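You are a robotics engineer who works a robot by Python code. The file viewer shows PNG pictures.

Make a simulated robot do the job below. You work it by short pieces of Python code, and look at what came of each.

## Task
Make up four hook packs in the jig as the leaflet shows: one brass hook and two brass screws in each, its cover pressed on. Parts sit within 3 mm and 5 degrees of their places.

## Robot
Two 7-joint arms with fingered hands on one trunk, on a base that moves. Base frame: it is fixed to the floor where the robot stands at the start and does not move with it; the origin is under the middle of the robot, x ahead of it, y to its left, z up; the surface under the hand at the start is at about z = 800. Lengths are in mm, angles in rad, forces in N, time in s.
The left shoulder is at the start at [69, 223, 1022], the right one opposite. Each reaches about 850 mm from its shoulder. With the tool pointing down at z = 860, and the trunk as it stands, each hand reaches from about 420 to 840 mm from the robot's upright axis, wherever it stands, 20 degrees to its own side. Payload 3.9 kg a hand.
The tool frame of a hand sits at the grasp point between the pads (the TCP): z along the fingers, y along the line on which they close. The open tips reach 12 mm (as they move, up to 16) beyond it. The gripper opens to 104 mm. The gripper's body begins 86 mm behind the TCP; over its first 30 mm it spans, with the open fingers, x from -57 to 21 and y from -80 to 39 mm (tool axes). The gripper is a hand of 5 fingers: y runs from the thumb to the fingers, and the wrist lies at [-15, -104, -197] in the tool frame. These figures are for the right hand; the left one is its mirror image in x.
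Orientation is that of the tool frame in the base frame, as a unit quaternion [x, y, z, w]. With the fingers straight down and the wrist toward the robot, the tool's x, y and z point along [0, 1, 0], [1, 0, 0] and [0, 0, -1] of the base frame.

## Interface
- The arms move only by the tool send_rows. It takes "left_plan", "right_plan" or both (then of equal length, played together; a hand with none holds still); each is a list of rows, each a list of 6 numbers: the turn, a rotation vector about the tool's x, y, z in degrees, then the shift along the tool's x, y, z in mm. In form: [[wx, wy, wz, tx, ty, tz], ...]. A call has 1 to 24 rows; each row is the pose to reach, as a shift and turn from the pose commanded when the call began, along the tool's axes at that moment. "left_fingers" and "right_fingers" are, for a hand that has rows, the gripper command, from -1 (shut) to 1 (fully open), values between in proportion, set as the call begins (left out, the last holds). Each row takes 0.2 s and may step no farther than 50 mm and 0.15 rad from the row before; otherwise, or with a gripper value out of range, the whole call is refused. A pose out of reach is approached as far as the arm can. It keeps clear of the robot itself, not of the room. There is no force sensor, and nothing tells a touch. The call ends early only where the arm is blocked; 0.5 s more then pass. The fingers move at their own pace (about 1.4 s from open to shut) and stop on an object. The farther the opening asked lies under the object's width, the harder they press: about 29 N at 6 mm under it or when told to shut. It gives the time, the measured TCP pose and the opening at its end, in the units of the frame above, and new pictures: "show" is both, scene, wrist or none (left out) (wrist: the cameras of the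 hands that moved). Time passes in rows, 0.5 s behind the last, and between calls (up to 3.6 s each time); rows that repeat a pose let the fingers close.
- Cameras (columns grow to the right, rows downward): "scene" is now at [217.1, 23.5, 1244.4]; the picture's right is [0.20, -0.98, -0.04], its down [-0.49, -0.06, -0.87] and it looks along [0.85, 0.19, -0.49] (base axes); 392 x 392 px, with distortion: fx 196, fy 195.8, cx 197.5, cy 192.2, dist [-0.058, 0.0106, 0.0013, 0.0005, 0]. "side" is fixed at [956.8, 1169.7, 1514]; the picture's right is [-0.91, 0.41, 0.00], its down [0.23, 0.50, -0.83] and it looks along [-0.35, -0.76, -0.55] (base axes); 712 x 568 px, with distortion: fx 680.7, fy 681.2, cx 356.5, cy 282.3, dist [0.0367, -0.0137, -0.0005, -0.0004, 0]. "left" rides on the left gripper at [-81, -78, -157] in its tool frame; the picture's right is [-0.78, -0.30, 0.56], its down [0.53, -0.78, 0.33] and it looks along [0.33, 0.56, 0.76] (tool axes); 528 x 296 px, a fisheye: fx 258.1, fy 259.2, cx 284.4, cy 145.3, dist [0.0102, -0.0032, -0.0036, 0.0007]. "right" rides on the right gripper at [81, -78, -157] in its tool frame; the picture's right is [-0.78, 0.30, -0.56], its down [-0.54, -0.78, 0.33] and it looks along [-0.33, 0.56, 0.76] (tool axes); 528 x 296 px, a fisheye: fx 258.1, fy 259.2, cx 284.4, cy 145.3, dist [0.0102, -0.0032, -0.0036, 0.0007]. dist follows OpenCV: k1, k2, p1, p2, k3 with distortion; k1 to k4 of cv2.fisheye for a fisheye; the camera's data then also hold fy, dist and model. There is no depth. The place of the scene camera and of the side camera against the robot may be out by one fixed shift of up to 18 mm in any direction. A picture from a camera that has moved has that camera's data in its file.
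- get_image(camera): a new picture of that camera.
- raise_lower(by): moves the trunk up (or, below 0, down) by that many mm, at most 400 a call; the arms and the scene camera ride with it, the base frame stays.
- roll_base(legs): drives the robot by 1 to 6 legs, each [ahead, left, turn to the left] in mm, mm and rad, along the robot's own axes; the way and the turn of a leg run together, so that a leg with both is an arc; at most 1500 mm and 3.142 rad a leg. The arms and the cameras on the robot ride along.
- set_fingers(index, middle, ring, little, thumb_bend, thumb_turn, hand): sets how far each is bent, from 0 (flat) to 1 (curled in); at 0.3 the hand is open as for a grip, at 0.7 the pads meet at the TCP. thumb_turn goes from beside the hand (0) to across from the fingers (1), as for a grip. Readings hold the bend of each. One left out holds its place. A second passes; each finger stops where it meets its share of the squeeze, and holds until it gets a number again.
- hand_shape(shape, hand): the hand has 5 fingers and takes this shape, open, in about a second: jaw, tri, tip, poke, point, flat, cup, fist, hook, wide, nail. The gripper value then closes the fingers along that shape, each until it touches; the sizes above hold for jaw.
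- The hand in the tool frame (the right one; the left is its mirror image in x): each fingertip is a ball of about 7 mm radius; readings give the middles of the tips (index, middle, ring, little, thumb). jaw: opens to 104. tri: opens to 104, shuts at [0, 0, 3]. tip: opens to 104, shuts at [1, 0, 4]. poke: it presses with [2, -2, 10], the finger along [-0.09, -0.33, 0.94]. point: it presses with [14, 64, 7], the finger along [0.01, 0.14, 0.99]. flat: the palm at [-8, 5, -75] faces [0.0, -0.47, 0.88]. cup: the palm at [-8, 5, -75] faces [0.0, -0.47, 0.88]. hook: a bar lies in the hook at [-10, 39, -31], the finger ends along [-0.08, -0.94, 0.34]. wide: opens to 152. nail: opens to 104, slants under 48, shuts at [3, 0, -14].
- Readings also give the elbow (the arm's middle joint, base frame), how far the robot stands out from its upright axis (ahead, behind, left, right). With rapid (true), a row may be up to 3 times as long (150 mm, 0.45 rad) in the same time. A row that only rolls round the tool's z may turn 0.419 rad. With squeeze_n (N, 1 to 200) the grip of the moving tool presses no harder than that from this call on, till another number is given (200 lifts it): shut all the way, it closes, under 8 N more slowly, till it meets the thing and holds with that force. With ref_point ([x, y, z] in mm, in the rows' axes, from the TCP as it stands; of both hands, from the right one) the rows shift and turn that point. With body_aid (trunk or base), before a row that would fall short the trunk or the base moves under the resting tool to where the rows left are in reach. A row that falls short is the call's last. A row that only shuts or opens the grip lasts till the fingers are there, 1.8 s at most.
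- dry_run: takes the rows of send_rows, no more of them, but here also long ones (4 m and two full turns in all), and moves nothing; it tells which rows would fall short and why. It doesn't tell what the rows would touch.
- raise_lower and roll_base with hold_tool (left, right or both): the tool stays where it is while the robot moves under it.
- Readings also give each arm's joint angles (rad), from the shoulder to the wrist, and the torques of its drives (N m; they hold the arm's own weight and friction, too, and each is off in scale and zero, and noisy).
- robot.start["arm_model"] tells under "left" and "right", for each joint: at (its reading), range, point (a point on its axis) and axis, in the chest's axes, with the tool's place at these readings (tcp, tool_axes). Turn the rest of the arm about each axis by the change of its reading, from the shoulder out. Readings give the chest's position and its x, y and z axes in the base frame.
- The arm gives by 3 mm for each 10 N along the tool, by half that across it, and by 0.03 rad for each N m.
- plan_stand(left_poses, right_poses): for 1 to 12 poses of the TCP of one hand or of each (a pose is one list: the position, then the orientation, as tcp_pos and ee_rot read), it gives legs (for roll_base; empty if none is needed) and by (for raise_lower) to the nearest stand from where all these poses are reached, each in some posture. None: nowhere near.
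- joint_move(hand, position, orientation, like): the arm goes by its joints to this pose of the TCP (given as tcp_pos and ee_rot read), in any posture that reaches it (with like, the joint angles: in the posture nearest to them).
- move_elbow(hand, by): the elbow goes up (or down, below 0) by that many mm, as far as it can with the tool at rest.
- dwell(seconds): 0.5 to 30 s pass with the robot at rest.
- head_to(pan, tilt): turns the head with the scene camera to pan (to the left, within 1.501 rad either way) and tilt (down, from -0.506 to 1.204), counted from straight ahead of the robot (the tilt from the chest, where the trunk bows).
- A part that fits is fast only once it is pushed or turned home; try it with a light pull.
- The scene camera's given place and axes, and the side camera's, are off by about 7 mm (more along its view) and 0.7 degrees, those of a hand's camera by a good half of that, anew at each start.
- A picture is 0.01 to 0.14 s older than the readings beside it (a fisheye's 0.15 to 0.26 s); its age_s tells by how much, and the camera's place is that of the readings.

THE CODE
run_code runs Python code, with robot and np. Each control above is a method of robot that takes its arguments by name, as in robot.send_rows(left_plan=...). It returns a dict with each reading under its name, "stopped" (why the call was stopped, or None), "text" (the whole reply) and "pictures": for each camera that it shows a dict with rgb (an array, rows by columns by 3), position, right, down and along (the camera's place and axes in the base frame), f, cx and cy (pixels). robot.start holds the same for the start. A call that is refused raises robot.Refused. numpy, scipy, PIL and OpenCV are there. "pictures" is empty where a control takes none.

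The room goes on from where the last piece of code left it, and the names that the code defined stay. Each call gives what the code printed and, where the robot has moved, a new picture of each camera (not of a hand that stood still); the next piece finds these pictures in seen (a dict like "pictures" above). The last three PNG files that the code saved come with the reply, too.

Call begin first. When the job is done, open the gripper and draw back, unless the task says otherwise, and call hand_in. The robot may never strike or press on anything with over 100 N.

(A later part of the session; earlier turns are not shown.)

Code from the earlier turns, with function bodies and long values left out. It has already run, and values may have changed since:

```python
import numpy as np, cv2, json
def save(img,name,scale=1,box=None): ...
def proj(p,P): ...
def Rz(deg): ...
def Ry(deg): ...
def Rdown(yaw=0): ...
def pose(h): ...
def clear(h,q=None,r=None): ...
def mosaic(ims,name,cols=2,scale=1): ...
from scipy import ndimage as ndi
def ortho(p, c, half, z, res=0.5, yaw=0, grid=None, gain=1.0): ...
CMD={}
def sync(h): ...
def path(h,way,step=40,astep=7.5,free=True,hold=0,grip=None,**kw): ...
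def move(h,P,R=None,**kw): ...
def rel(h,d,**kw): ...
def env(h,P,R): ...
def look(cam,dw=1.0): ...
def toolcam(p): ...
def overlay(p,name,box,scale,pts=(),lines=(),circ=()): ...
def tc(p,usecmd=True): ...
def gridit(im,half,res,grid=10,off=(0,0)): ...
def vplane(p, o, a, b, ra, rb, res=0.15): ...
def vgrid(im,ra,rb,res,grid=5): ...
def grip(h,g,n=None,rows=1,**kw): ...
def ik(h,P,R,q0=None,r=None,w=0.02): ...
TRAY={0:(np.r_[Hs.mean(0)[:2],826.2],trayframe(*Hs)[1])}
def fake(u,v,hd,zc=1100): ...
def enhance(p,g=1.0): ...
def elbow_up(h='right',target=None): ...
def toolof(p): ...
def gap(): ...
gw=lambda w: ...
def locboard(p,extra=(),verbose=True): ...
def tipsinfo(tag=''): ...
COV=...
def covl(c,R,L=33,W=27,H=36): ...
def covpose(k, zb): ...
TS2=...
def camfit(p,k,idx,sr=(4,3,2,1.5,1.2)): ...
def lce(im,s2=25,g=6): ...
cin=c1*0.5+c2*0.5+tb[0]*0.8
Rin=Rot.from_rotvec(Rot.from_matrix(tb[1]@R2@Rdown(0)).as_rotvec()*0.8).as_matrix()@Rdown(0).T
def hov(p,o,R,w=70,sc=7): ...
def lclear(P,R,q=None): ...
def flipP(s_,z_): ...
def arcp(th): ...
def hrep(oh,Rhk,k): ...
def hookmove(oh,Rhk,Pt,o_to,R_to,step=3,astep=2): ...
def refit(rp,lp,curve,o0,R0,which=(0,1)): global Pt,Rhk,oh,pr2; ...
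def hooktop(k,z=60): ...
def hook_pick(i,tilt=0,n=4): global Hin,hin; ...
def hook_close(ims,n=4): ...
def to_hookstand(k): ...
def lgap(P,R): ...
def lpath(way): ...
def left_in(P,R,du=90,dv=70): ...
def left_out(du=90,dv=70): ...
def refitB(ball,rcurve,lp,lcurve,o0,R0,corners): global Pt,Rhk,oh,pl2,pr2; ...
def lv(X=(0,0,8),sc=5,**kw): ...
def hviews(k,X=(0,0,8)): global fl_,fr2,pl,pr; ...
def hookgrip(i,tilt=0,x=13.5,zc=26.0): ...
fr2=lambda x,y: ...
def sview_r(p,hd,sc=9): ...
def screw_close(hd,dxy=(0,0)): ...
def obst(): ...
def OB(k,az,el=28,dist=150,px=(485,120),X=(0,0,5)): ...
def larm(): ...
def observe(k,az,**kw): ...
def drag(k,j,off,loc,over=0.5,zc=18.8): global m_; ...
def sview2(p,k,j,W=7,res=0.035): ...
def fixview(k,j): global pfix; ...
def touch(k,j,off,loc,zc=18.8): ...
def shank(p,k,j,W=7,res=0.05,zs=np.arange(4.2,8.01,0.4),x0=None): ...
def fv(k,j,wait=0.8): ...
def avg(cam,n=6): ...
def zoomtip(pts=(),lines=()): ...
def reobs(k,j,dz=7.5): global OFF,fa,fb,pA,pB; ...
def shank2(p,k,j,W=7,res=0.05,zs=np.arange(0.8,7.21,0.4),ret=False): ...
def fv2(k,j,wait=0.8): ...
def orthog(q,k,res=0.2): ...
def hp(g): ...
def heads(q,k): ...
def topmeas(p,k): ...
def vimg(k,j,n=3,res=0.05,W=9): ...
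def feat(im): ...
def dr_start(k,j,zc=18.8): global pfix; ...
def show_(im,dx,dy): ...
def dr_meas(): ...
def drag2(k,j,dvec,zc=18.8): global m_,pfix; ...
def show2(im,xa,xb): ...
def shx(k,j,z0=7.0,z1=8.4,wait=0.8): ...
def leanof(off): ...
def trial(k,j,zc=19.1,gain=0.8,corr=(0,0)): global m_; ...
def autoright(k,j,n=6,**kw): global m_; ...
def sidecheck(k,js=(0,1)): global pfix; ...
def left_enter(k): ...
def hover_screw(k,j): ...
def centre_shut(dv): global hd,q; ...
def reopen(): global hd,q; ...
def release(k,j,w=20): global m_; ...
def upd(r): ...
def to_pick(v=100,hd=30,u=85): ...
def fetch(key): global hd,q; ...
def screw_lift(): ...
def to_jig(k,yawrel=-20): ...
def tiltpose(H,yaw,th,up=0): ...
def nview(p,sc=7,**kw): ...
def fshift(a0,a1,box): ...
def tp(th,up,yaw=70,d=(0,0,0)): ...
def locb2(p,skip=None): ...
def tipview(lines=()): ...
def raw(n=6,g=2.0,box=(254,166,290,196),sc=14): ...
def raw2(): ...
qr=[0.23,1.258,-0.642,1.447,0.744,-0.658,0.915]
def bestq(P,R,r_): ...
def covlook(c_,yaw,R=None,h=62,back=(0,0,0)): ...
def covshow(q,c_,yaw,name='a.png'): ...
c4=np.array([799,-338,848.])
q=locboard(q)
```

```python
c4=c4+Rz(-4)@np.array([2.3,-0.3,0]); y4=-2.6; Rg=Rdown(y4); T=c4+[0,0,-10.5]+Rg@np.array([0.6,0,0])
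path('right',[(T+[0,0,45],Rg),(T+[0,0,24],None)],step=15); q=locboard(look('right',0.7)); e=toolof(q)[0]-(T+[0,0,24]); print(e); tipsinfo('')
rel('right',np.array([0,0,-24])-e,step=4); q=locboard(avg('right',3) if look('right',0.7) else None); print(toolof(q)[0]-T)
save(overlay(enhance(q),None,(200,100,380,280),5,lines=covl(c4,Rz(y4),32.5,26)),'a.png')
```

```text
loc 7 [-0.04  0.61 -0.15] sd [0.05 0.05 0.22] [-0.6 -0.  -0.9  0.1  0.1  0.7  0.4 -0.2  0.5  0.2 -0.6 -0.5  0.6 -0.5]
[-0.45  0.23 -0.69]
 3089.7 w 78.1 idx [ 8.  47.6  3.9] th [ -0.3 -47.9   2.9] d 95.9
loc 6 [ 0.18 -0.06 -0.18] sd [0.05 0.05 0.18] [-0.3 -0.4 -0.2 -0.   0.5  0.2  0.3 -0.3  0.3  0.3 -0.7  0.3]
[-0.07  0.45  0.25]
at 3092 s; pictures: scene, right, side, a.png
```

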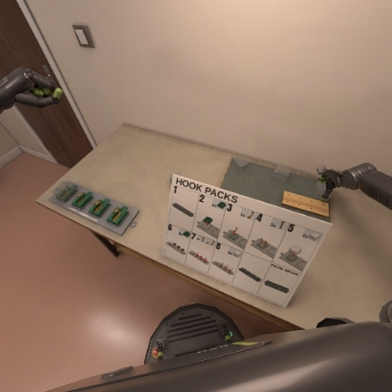

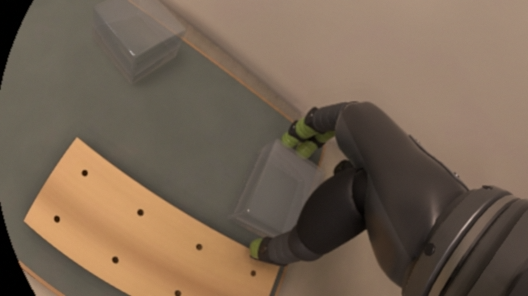

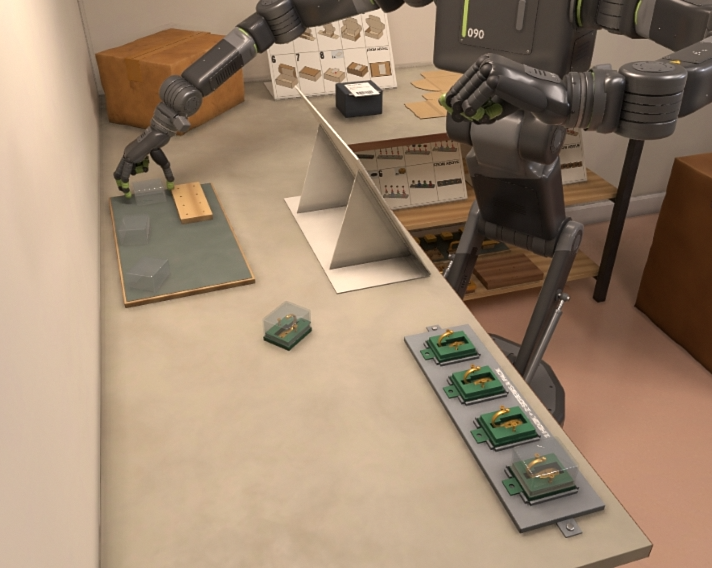

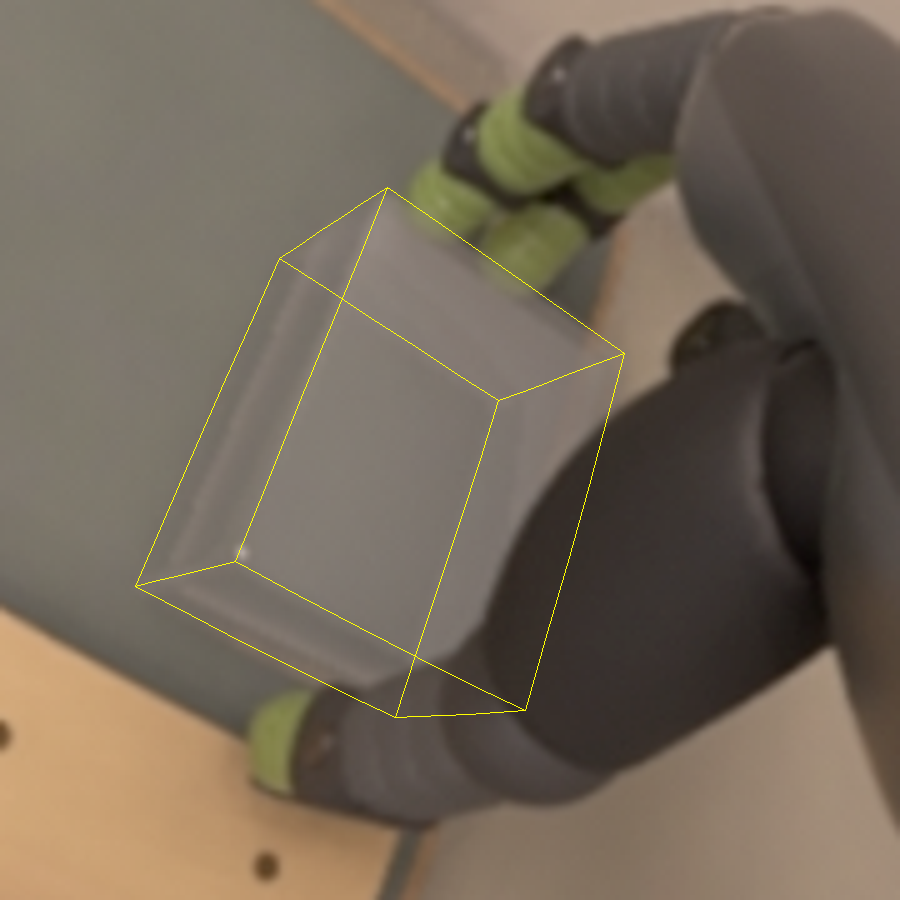

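```python
Pt,Rt_=toolof(q); cin=Rt_.T@(c4-Pt); Rin=Rt_.T@Rz(y4); print(cin)
grip('right',gw(56),n=8); tipsinfo('shut')
def inhand(): return overlay(enhance(toolcam(avg('right',3))),None,(215,120,340,255),6,lines=covl(cin,Rin,32.5,26))
look('right',0.5); ims=[inhand()]
rel('right',[0,0,8],step=2); rel('right',[0,0,40],step=8); look('right',0.7); ims.append(inhand()); tipsinfo('up'); mosaic(ims,'a.png',2)
```

```text
[ -1.06   0.06 -10.25]
shut 3093.5 w 61.5 idx [ 8.8 39.3  4.7] th [ -0.1 -37.9   2.6] d 77.7
up 3097.1 w 61.1 idx [ 8.8 39.1  4.4] th [ -0.1 -37.9   2.6] d 77.5
at 3097 s; pictures: scene, right, side, a.png
```

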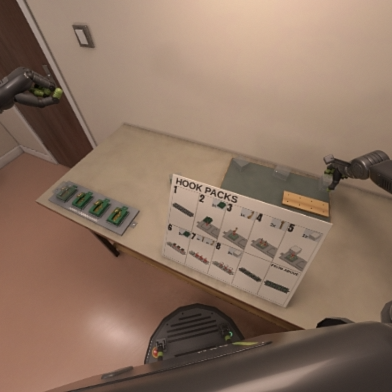

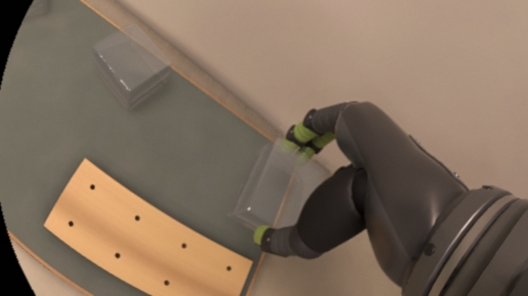

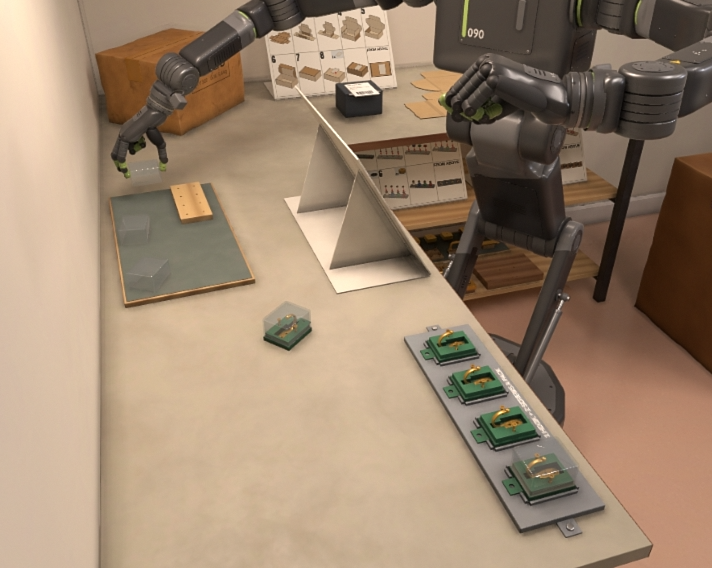

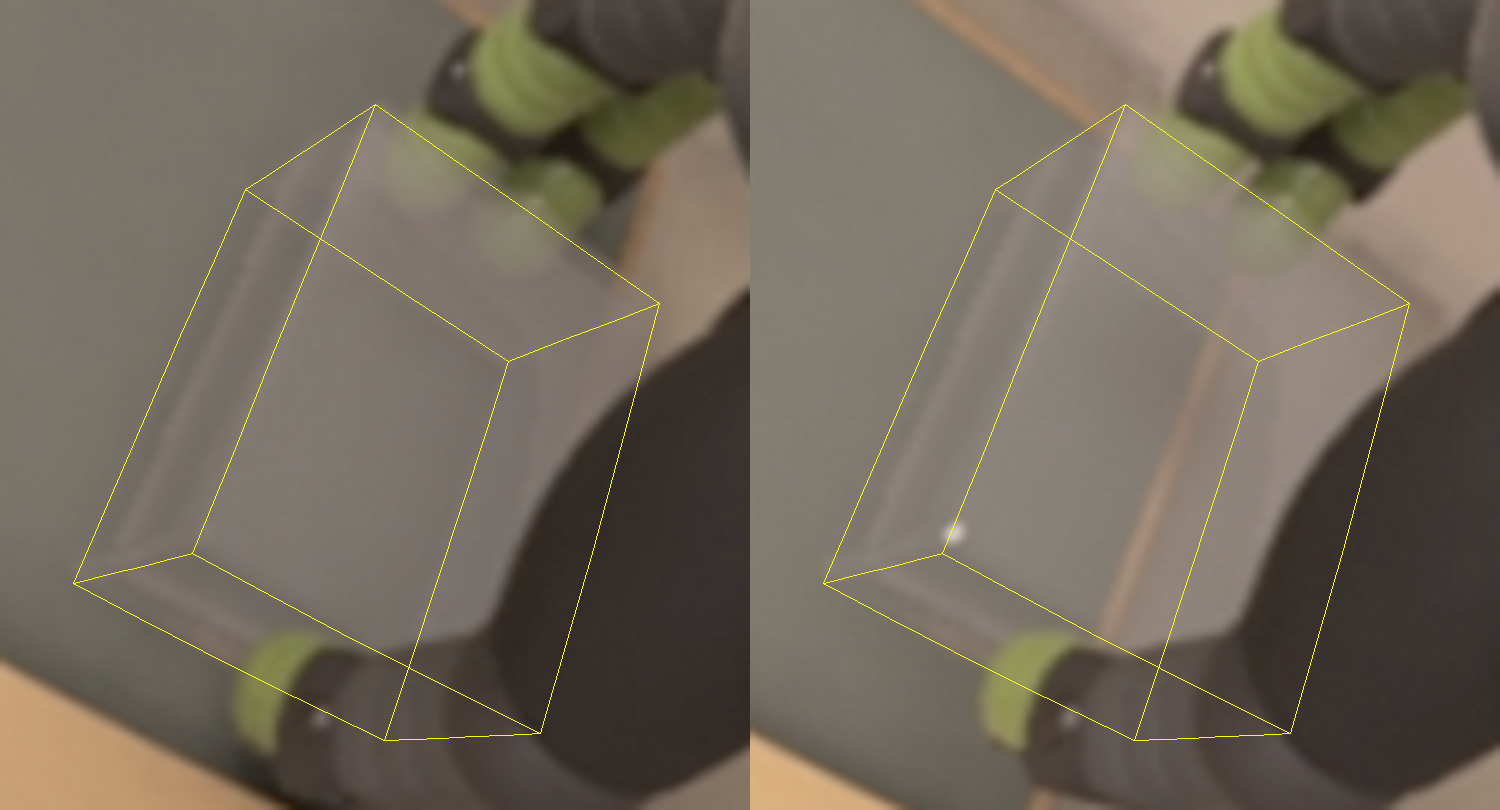

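```python
k=3; to_jig(k)
P,R=covpose(k,36); path('right',[(P+[0,-10,70],R),(P,R)],step=20); tipsinfo('')
left_enter(k); p=observe(k,118)
def covtool(n=5):
    q=toolcam(avg('right',n)); out=[]
    for z_ in (0,-36):
        res=0.15; a_=np.arange(42,-42,-res); b_=np.arange(36,-36,-res); B,A=np.meshgrid(b_,a_)
        X=np.c_[A.ravel(),B.ravel(),np.full(A.size,z_)]@Rin.T+cin; u_=proj(q,X).astype(np.float32).reshape(A.shape+(2,))
        im=cv2.remap(q['rgb'],u_[...,0],u_[...,1],cv2.INTER_CUBIC); im=np.ascontiguousarray(lce(im,20,5))
        cv2.rectangle(im,(int((36-26)/res),int((42-32.5)/res)),(int((36+26)/res),int((42+32.5)/res)),(255,255,0),1); out.append(im)
    return out
mosaic(covtool(),'b.png',2)
qL=camfit(tc(avg('left',3)),k,(0,1,2,3,4,5,6)); 
save(overlay(enhance(qL),None,(380,30,528,220),5,lines=covl(TRAY[k][0]+[0,0,72],Rz(TRAY[k][1]),32.5,26)),'a.png')
```

```text
carry clear [178. 184. 210.] 1224.5
drive clearance [171. 171. 194.]
 3117.1 w 61.0 idx [ 9.  39.4  4.5] th [ -0.5 -37.    3.1] d 77.0
path gap 170 lclear 236 table 265
gap 170 tclear 341 lclear 236
left joints [1.15, 1.038, -1.306, 1.731, -0.356, 0.096, 1.494]
flipped to [1.627, 1.026, -1.958, 1.73, 1.292, 0.272, 0.038]
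obs 118 gap 44 arm 30 tclear 133
edgefit n 23 rms 1.22 dx [ 0.93 -1.42 -1.17 -0.   -0.   -0.  ] sd [0.37 0.52 0.33 0.02 0.02 0.02]
cam shift uvz [-1.1   1.29  1.17]
at 3126 s; pictures: scene, right, left, side, b.png, a.png
```

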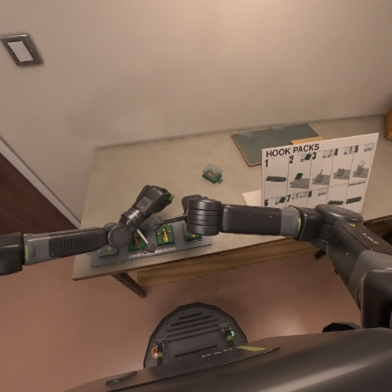

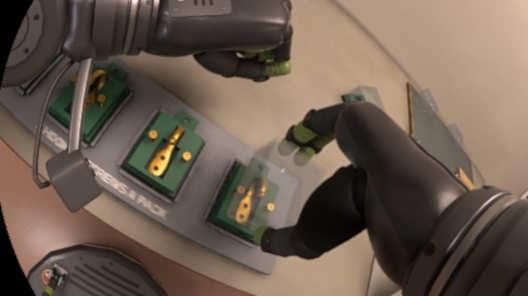

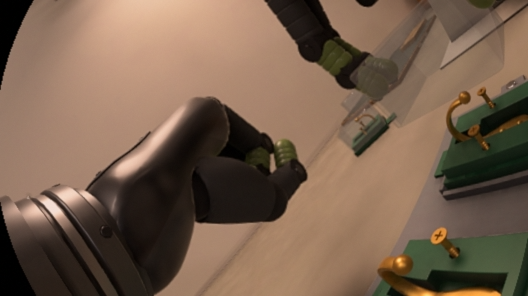

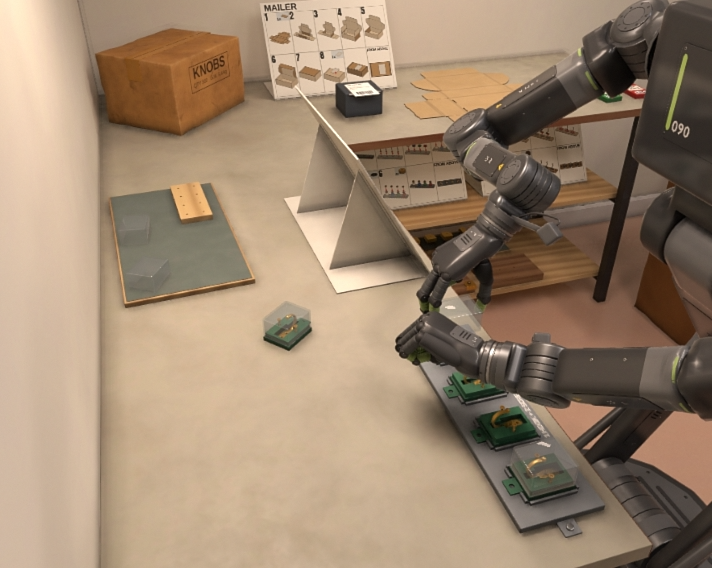

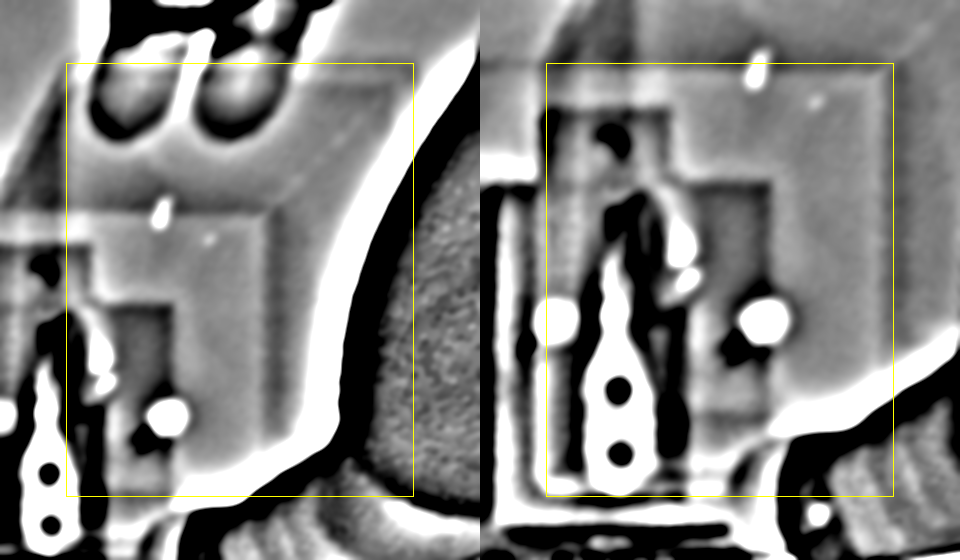

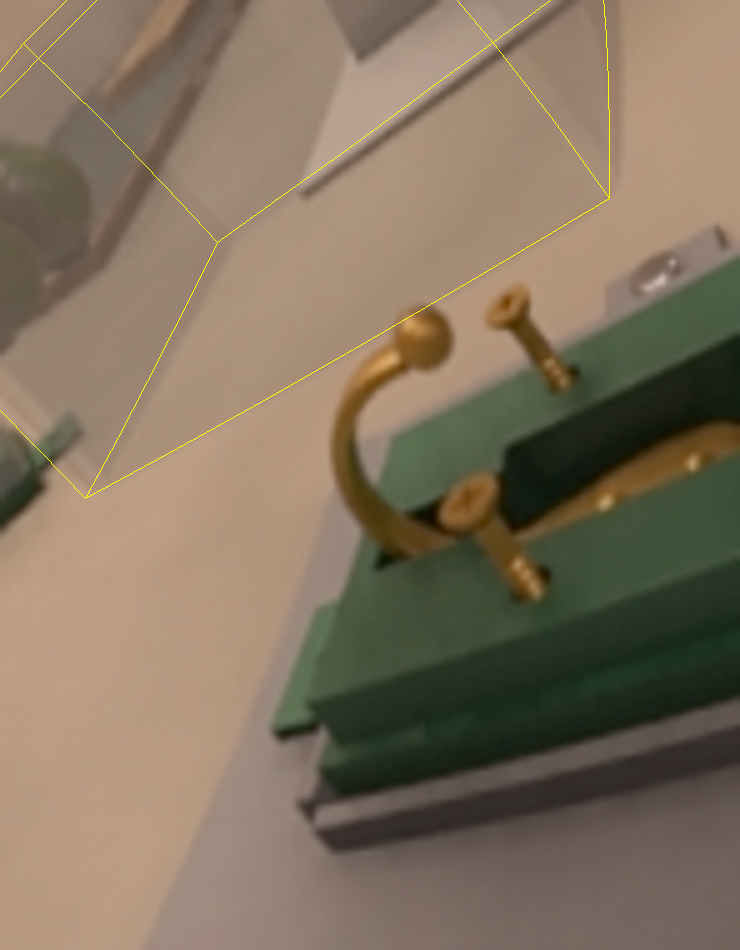

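```python
print(TS2)
P,R=covpose(k,3.5); path('right',[(P+[0,0,14],R),(P,R)],step=4); look('right',0.7)
def covalign(k,zb,name='a.png'):
    c_,yaw=TRAY[k]; q=tc(avg('right',5)); 
    im=ortho(enhance(q),c_,(42,36),c_[2],0.12,yaw); im2=ortho(q,c_,(42,36),c_[2]+zb,0.12,yaw)
    mosaic([gridit(im,(42,36),0.12,5),gridit(lce(im2,14,7),(42,36),0.12,5)],name,2); return q
qR=covalign(k,3.5); qL=camfit(tc(avg('left',3)),k,(0,1,2,3,4,5,6)); 
qq_=dict(qL); qq_['rgb']=avg('left',5)['rgb']
save(overlay(enhance(qq_),None,(400,50,528,220),6),'b.png'); print(gap())
```

```text
[((28, 24.3, 0), (-28, 24.3, 0)), ((28, -24.3, 0), (-28, -24.3, 0)), ((30.5, 21, 0), (30.5, -21, 0)), ((-30.5, 21, 0), (-30.5, -21, 0)), ((6, -9.9, 0), (-24, -9.9, 0)), ((6, 9.9, 0), (-24, 9.9, 0)), ((-26, 8, 0), (-26, -8, 0)), ((26, 3.5, 0), (26, -3.5, 0)), ((24, 4.8, 0), (10, 4.8, 0)), ((24, -4.8, 0), (10, -4.8, 0)), ((30.5, 24.3, -1), (30.5, 24.3, -7)), ((-30.5, 24.3, -1), (-30.5, 24.3, -7))]
edgefit n 21 rms 1.28 dx [ 2.37 -5.18 -2.89  0.   -0.   -0.  ] sd [0.38 0.56 0.34 0.02 0.02 0.02]
cam shift uvz [-2.98  4.85  2.89]
44.71481525003553
at 3129 s; pictures: scene, right, side, a.png, b.png
```

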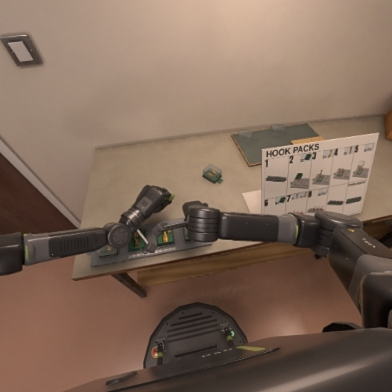

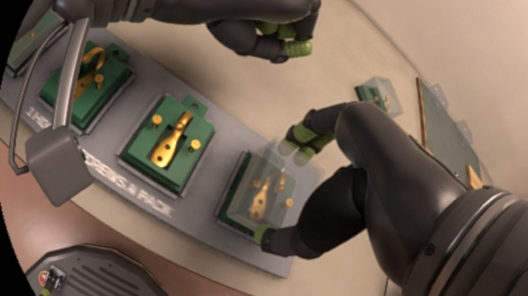

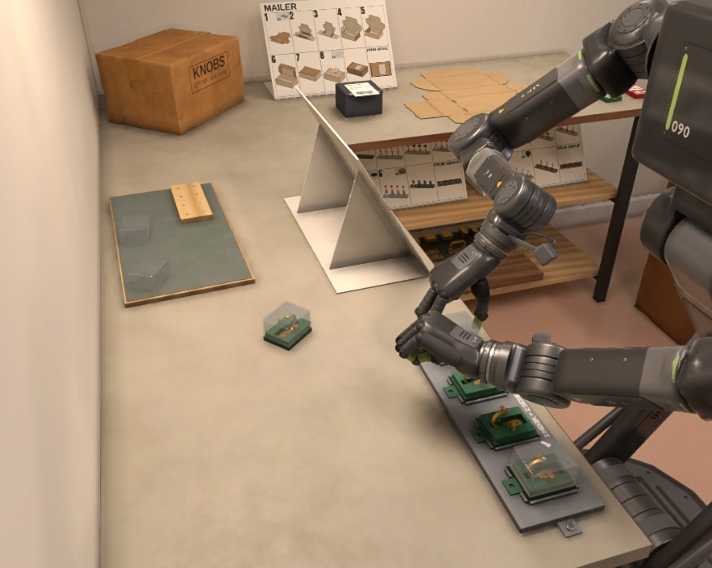

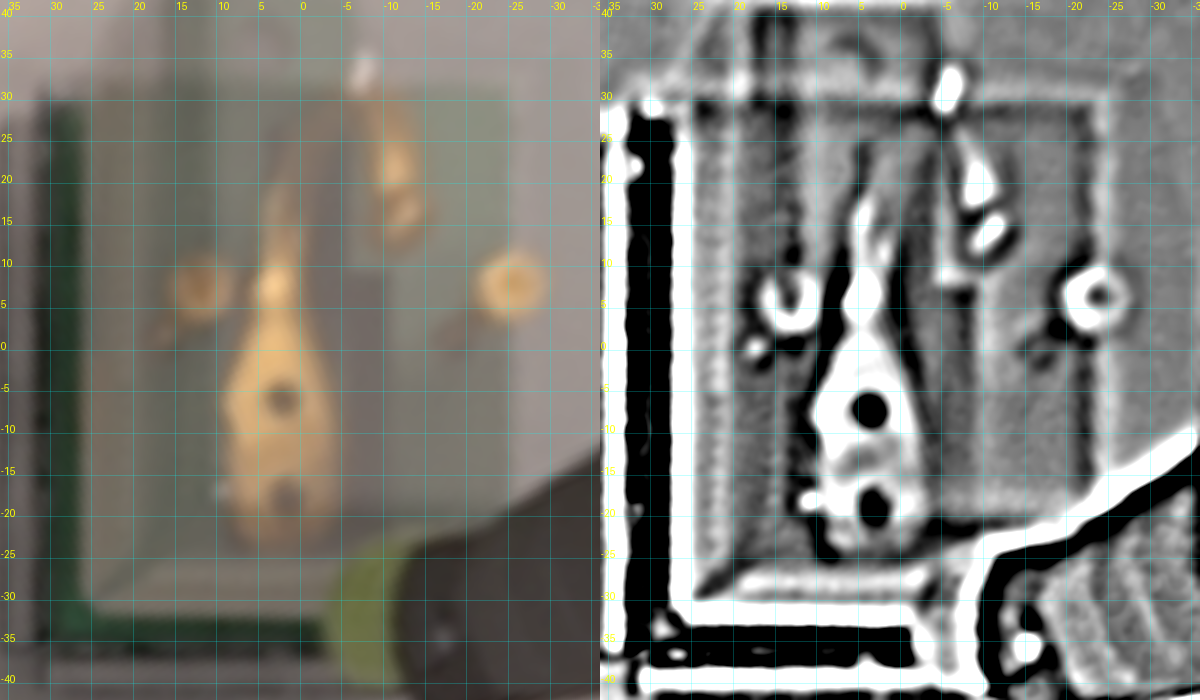

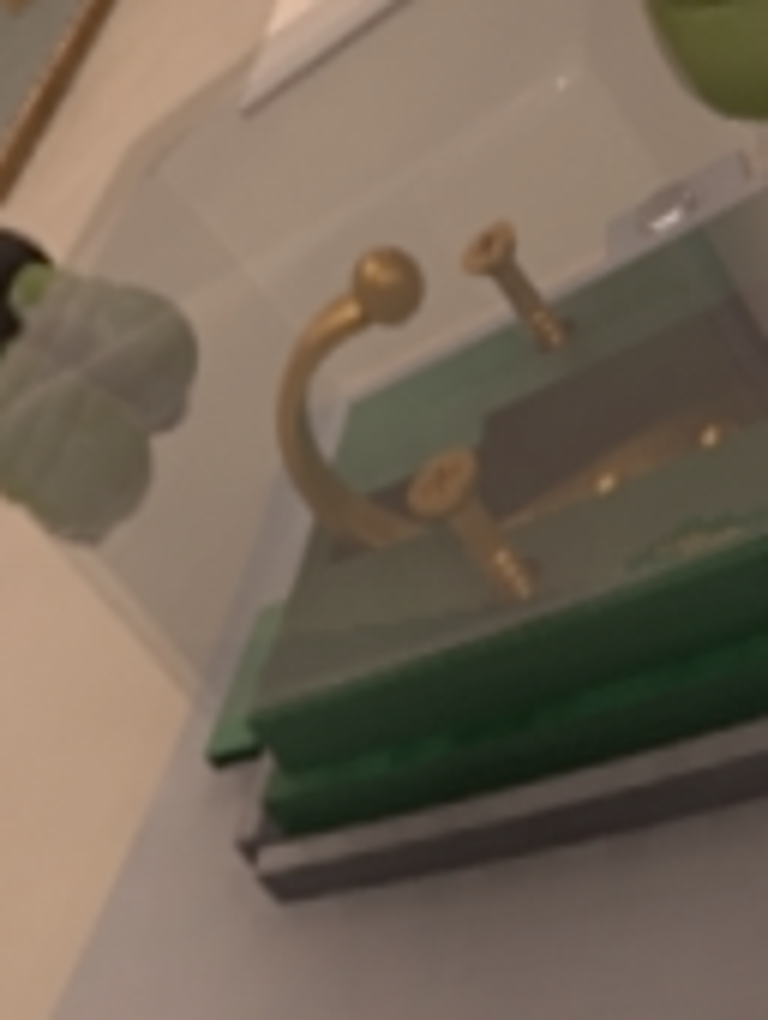

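```python
def tl(k): 
    c_,yaw=TRAY[k]; T=lambda X:np.array(X,float)@Rz(yaw).T+c_
    return [T([(30.5,24.3,0),(30.5,-24.3,0),(-30.5,-24.3,0),(-30.5,24.3,0),(30.5,24.3,0)])]
qL0=camfit(tc(p),k,(0,1,2,3,4,5,6))
def lview(q0,zb,box=(395,50,528,200),sc=7,n=6,lines=True):
    q=dict(q0); im=avg('left',n)['rgb']; x0,y0,x1,y1=box
    big=cv2.resize(im[y0:y1,x0:x1].astype(np.float32),None,fx=sc,fy=sc,interpolation=cv2.INTER_CUBIC); o=np.ascontiguousarray(lce(np.clip(big,0,255),22,5))
    c_,yaw=TRAY[k]
    for ls,col in ((covl(c_+[0,0,zb+36],Rz(yaw),32.5,26),(255,255,0)),(tl(k),(0,255,255))):
        for L in ls:
            for A,B in zip(L[:-1],L[1:]):
                u_=(proj(q,np.linspace(A,B,14))+0.5-[x0,y0])*sc
                for x,y in u_: cv2.circle(o,(int(x),int(y)),2,col,-1)
    return o
save(lview(qL0,3.5),'a.png')
```

```text
edgefit n 23 rms 1.11 dx [ 1.01 -1.47 -1.21 -0.   -0.   -0.  ] sd [0.37 0.51 0.32 0.02 0.02 0.02]
cam shift uvz [-1.19  1.33  1.21]
at 3129 s; pictures: a.png
```

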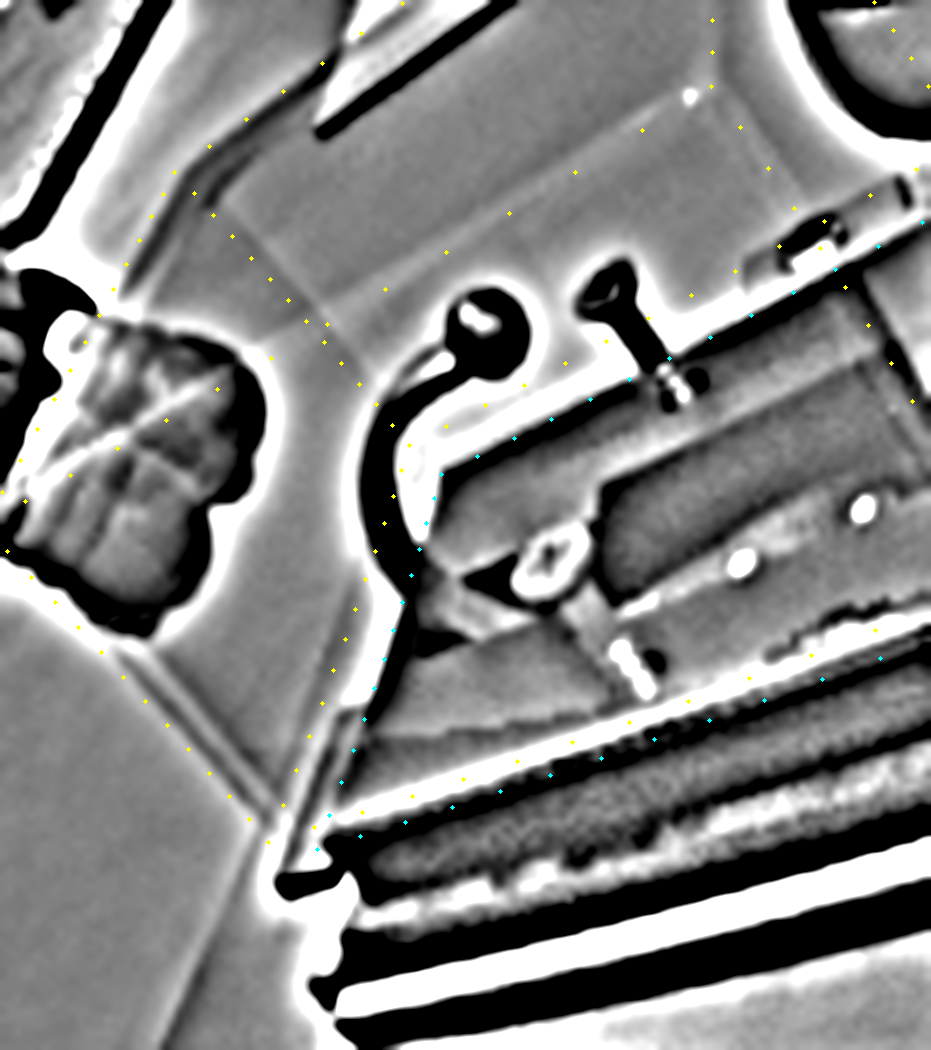

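```python
def profs(q,k,z,name='a.png'):
    c_,yaw=TRAY[k]; res=0.1; im=ortho(q,c_,(42,36),c_[2]+z,res,yaw).astype(float); us=42-np.arange(im.shape[0])*res; vs=36-np.arange(im.shape[1])*res
    def seg(ur,vr,ax):
        mu=(us>=ur[0])&(us<=ur[1]); mv=(vs>=vr[0])&(vs<=vr[1]); s_=im[mu][:,mv]
        return (vs[mv],s_.mean(0)) if ax=='v' else (us[mu],s_.mean(1))
    S={'left,far':seg((12,26),(18,34),'v'),'left,near':seg((-24,-8),(18,34),'v'),'right,far':seg((15,27),(-32,-17),'v'),'right,near':seg((-13,-4),(-32,-17),'v'),'near':seg((-40,-24),(8,20),'u'),'far':seg((24,40),(-21,-14),'u')}
    W,H=520,300; out=[]
    for nm,(x,y) in S.items():
        o=np.full((H,W,3),255,np.uint8); x0,x1=x.min(),x.max(); lo,hi=y.min()-2,y.max()+2
        for g in range(int(np.ceil(x0)),int(x1)+1):
            X=int((g-x0)/(x1-x0)*(W-1)); cv2.line(o,(X,0),(X,H),(215,215,215),1); cv2.putText(o,str(abs(g)),(X-7,H-4),0,0.36,(0,0,0),1)
        for ch,col in enumerate(((220,0,0),(0,160,0),(0,0,220))):
            cv2.polylines(o,[np.c_[(x-x0)/(x1-x0)*(W-1),(hi-y[:,ch])/(hi-lo)*(H-20)].astype(np.int32)],False,col,1)
        cv2.putText(o,nm,(5,14),0,0.5,(0,0,0),1); out.append(o)
    mosaic(out,name,3)
qR=tc(avg('right',10)); profs(qR,k,3.5); print(Rz(TRAY[k][1]).T@(qR['position']-TRAY[k][0]))
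```

```text
[-83.1   85.23 195.25]
at 3129 s; pictures: a.png
```

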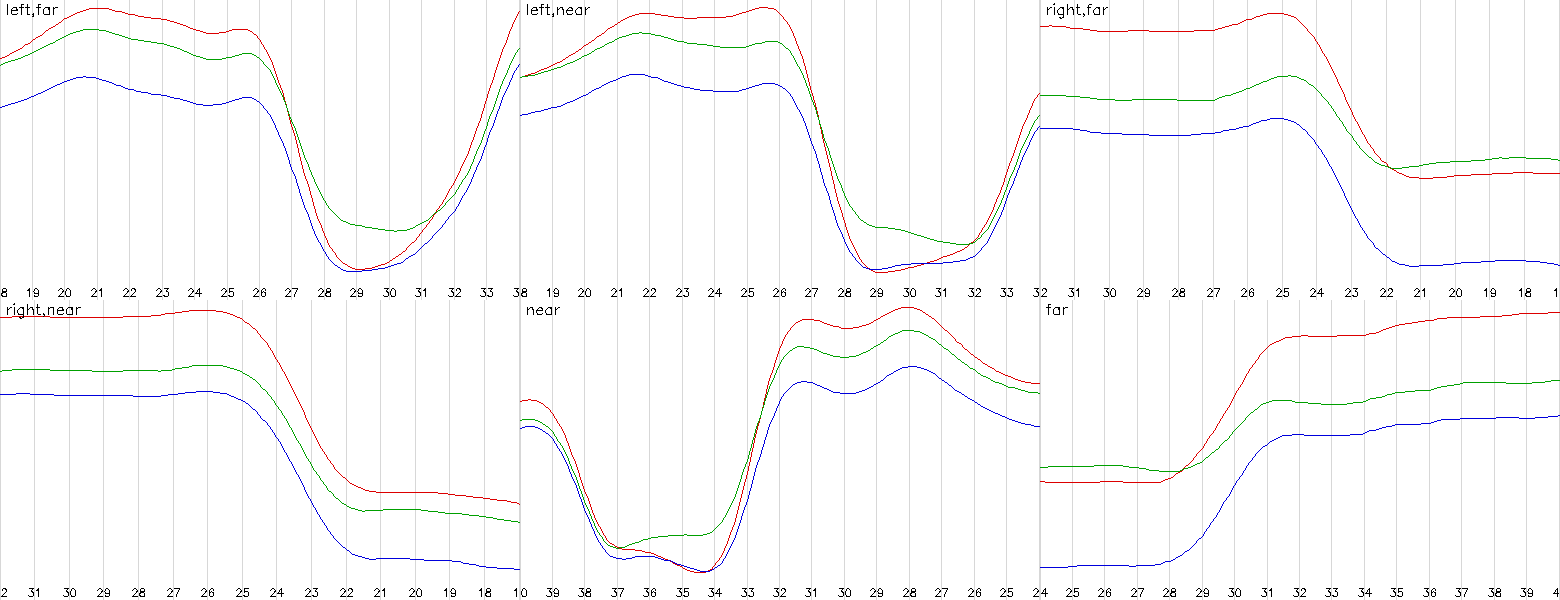

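```python
def edges(q,k,zb):
    c_,yaw=TRAY[k]; res=0.1; out={}
    for z,items in ((zb,{'cl':((-22,24),(23.5,30),'v',-1),'cn':((-35.5,-29.5),(8,20),'u',1)}),(0,{'tr':((15,27),(-29,-21),'v',-1),'tf':((27,35),(-21,-15),'u',1),'pr':((-15,4),(-13.5,-7),'v',0)})):
        im=ortho(q,c_,(42,36),c_[2]+z,res,yaw).astype(float); us=42-np.arange(im.shape[0])*res; vs=36-np.arange(im.shape[1])*res
        for nm,(ur,vr,ax,sg) in items.items():
            mu=(us>=ur[0])&(us<=ur[1]); mv=(vs>=vr[0])&(vs<=vr[1]); s_=im[mu][:,mv]; x,y=(vs[mv],s_.mean(0)) if ax=='v' else (us[mu],s_.mean(1))
            y=y[:,0]+y[:,2] if sg else y[:,1]-y[:,0]; g=np.gradient(ndi.gaussian_filter1d(y,3),x); g=g*sg if sg else np.abs(g); w=np.clip(g-0.5*g.max(),0,None); out[nm]=round(float((w*x).sum()/w.sum()),2)
    du=(out['cn']+32.5)-(out['tf']-30.6); dv=(out['cl']-26.4)-(out['tr']+24.7)
    print(out,'cover-tray du %.2f dv %.2f'%(du,dv)); return du,dv
edges(qR,k,3.5)
Rt=Rz(TRAY[k][1]); rel('right',Rt@np.array([0.9,-0.6,-2.2]),step=0.6); look('right',0.7); qR=tc(avg('right',8)); edges(qR,k,1.3)
save(lview(qL0,1.3),'a.png')
```

```text
{'cl': 27.28, 'cn': -32.8, 'tr': -25.2, 'tf': 31.96, 'pr': -10.31} cover-tray du -1.66 dv 1.38
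{'cl': 26.28, 'cn': -31.6, 'tr': -25.49, 'tf': 32.0, 'pr': -10.77} cover-tray du -0.50 dv 0.67
at 3131 s; pictures: scene, side, a.png
```

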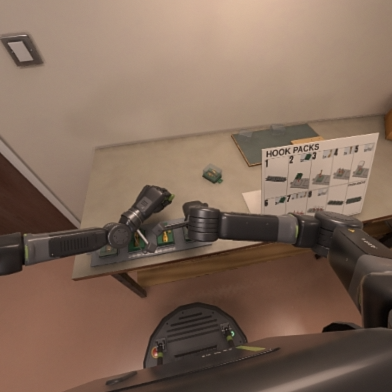

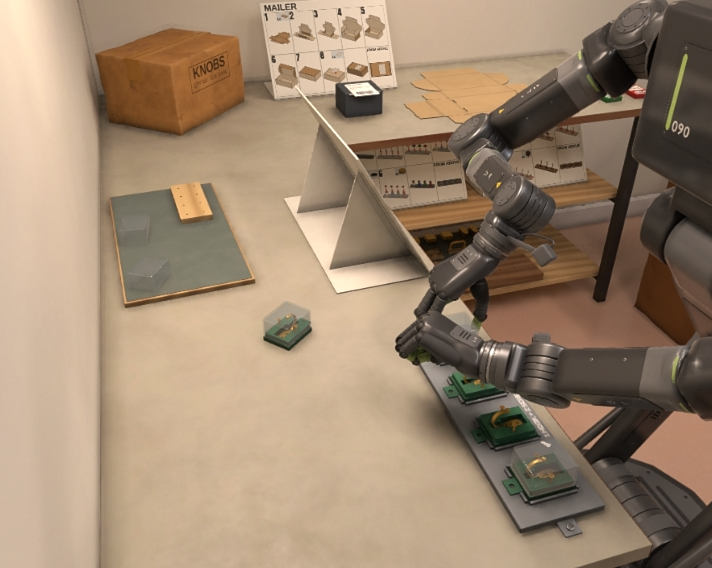

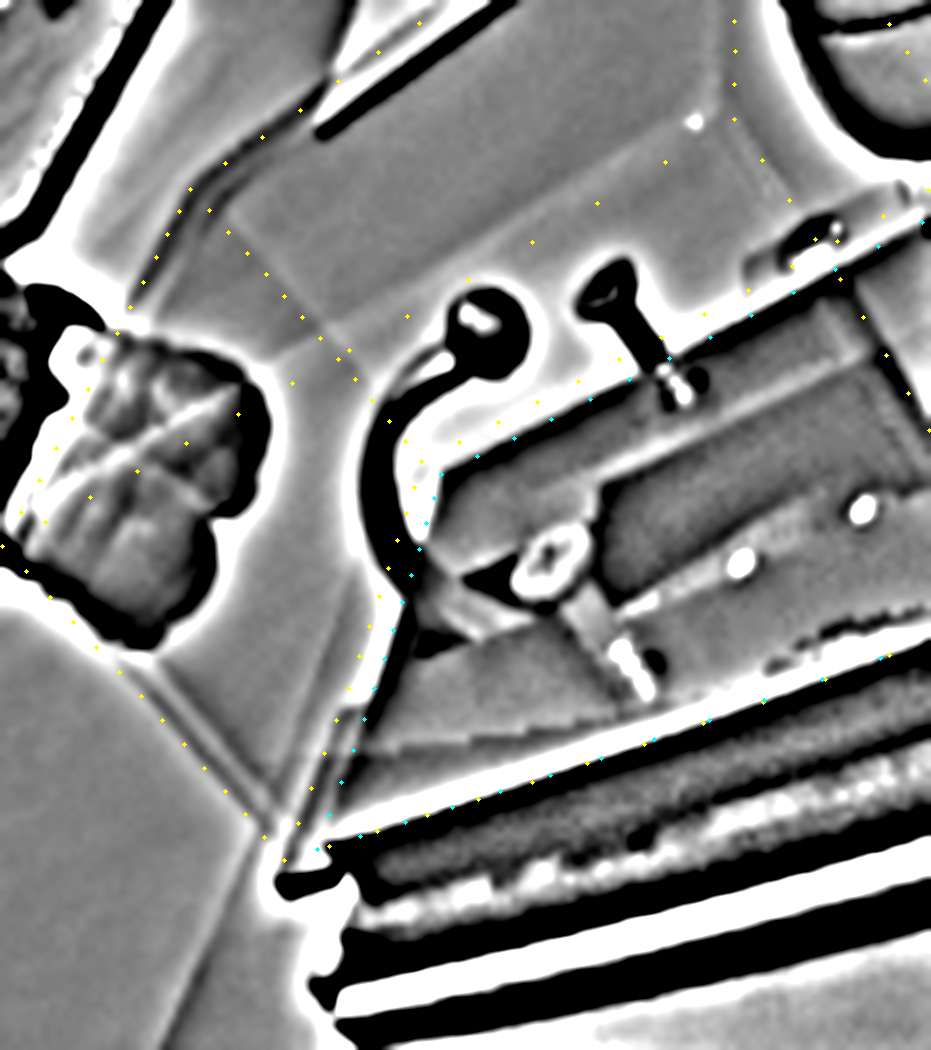

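```python
def side_strip(q0,k,n=4):
    c_,yaw=TRAY[k]; q=dict(q0); q['rgb']=avg('left',n)['rgb']
    im=vplane(enhance(q),c_+Rz(yaw)@[0,26.4,0],-Rz(yaw)[:,0],np.array([0,0,1.]),(-40,22),(-14,16),0.1)
    return vgrid(np.clip(im*1.3,0,255).astype(np.uint8),(-40,22),(-14,16),0.1,2)
ims=[side_strip(qL0,k)]
for dz in (2.5,2.0,2.0):
    rel('right',[0,0,-dz],step=0.35); look('left',0.7); ims.append(side_strip(qL0,k)); tipsinfo(''); print(pose('right')[0]-CMD['right'][0])
mosaic(ims,'a.png',2)
```

```text
3134.3 w 60.6 idx [ 9.  39.4  4.5] th [  0.3 -36.7   3. ] d 76.6
[-1.04 -0.71  0.83]
 3136.6 w 60.6 idx [ 9.  39.4  4.5] th [  0.3 -36.7   3. ] d 76.6
[ 0.46 -0.31  1.13]
 3138.7 w 61.6 idx [ 9.  39.4  4.5] th [  1.2 -38.2   3.4] d 78.0
[ 1.06  0.09 -0.07]
at 3139 s; pictures: scene, right, side, a.png
```

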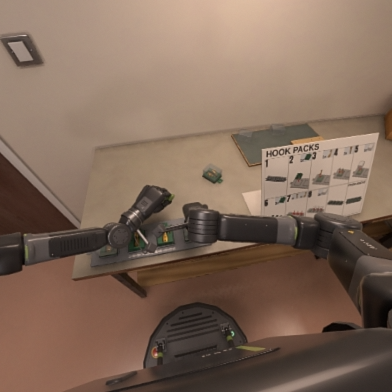

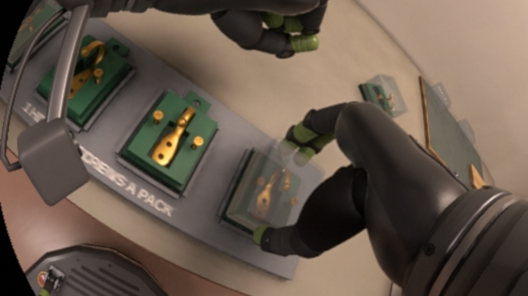

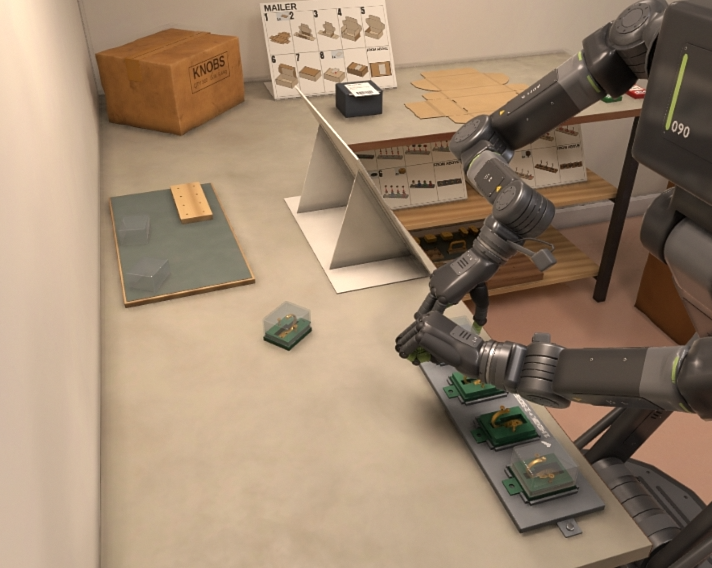

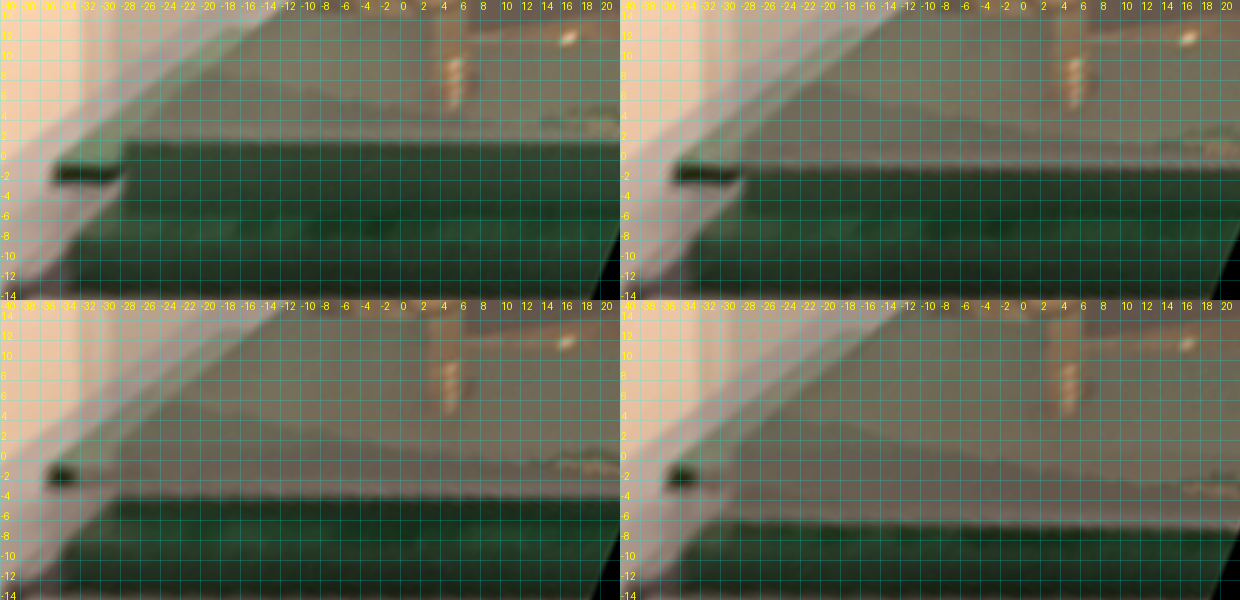

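```python
ims=[]
for dz in (1.5,1.5):
    rel('right',[0,0,-dz],step=0.3); look('left',0.7); ims.append(side_strip(qL0,k)); tipsinfo(''); print(pose('right')[0]-CMD['right'][0])
mosaic(ims,'a.png',2); q=dict(qL0); q['rgb']=avg('left',4)['rgb']; mosaic([sview2(q,k,0,res=0.05),sview2(q,k,1,res=0.05),np.asarray(inhand())[::2,::2]],'b.png',3)
```

```text
3140.7 w 61.6 idx [ 9.  39.4  4.5] th [ -1.2 -37.8   2.6] d 77.9
[-0.04  0.79 -0.37]
 3142.7 w 60.9 idx [ 9.  39.4  4.5] th [  1.3 -37.1   3.3] d 76.9
[-0.84 -0.61  1.73]
at 3143 s; pictures: scene, side, a.png, b.png
```

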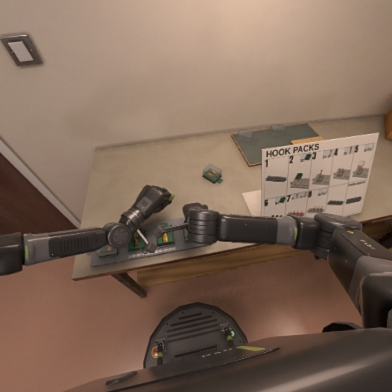

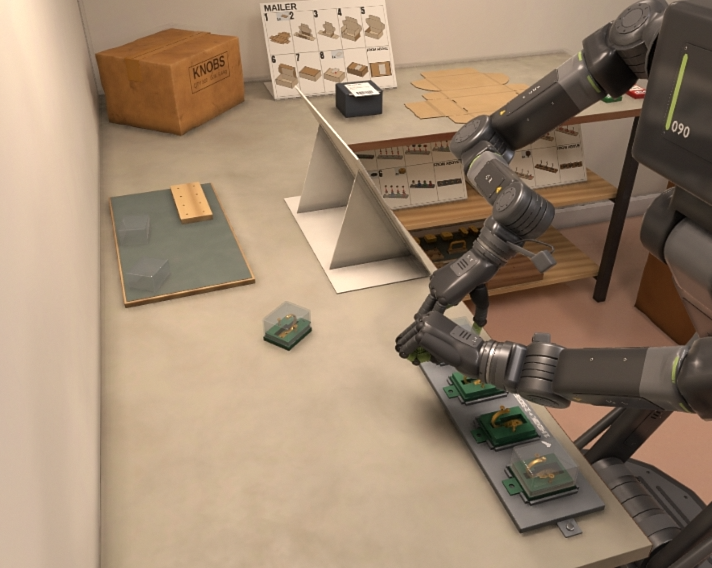

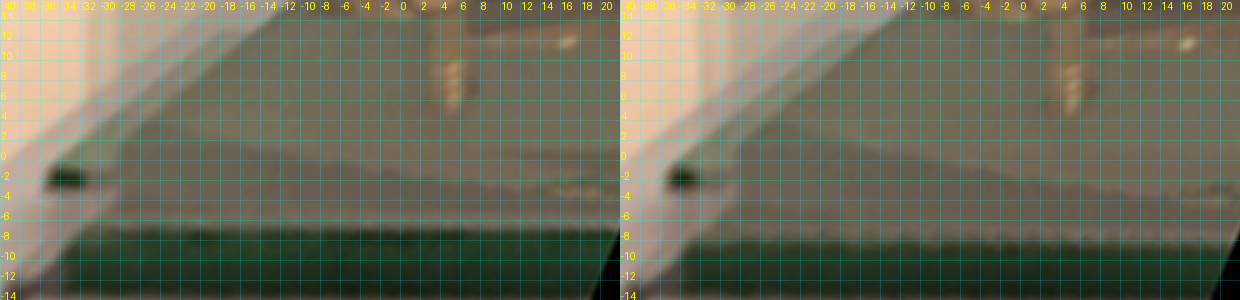

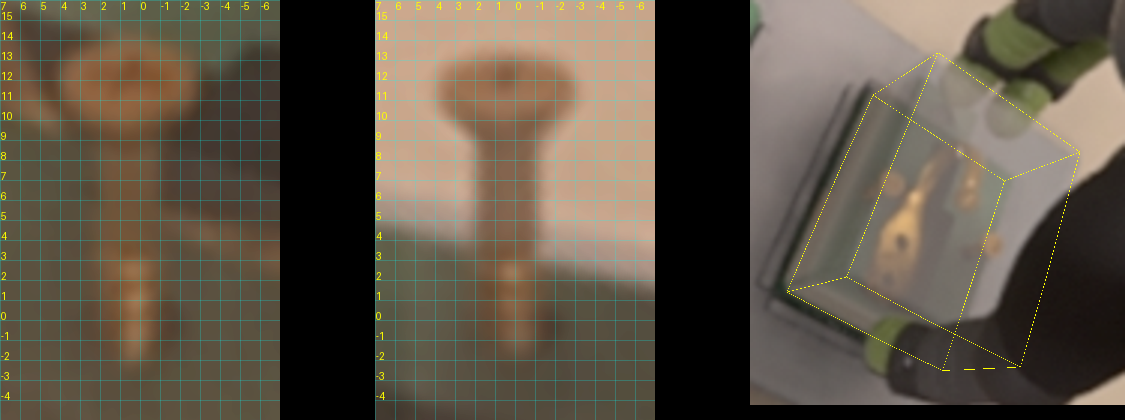

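```python
ims=[]
for dz in (-1.2,3.0,1.3):
    rel('right',[0,0,dz],step=0.3); look('left',0.7); ims.append(side_strip(qL0,k)); tipsinfo(''); print(pose('right')[0]-CMD['right'][0])
mosaic(ims,'a.png',2)
```

```text
3144.7 w 61.2 idx [ 9.  39.4  4.5] th [ -0.5 -36.3   3.1] d 76.3
[-0.94 -0.61  2.63]
 3147.5 w 61.2 idx [ 9.  39.4  4.5] th [ -0.5 -36.3   3.1] d 76.3
[-0.24  0.19  0.03]
 3149.5 w 61.2 idx [ 9.  39.4  4.5] th [ -0.5 -36.3   3.1] d 76.3
[-0.74  0.39 -0.07]
at 3149 s; pictures: scene, side, a.png
```

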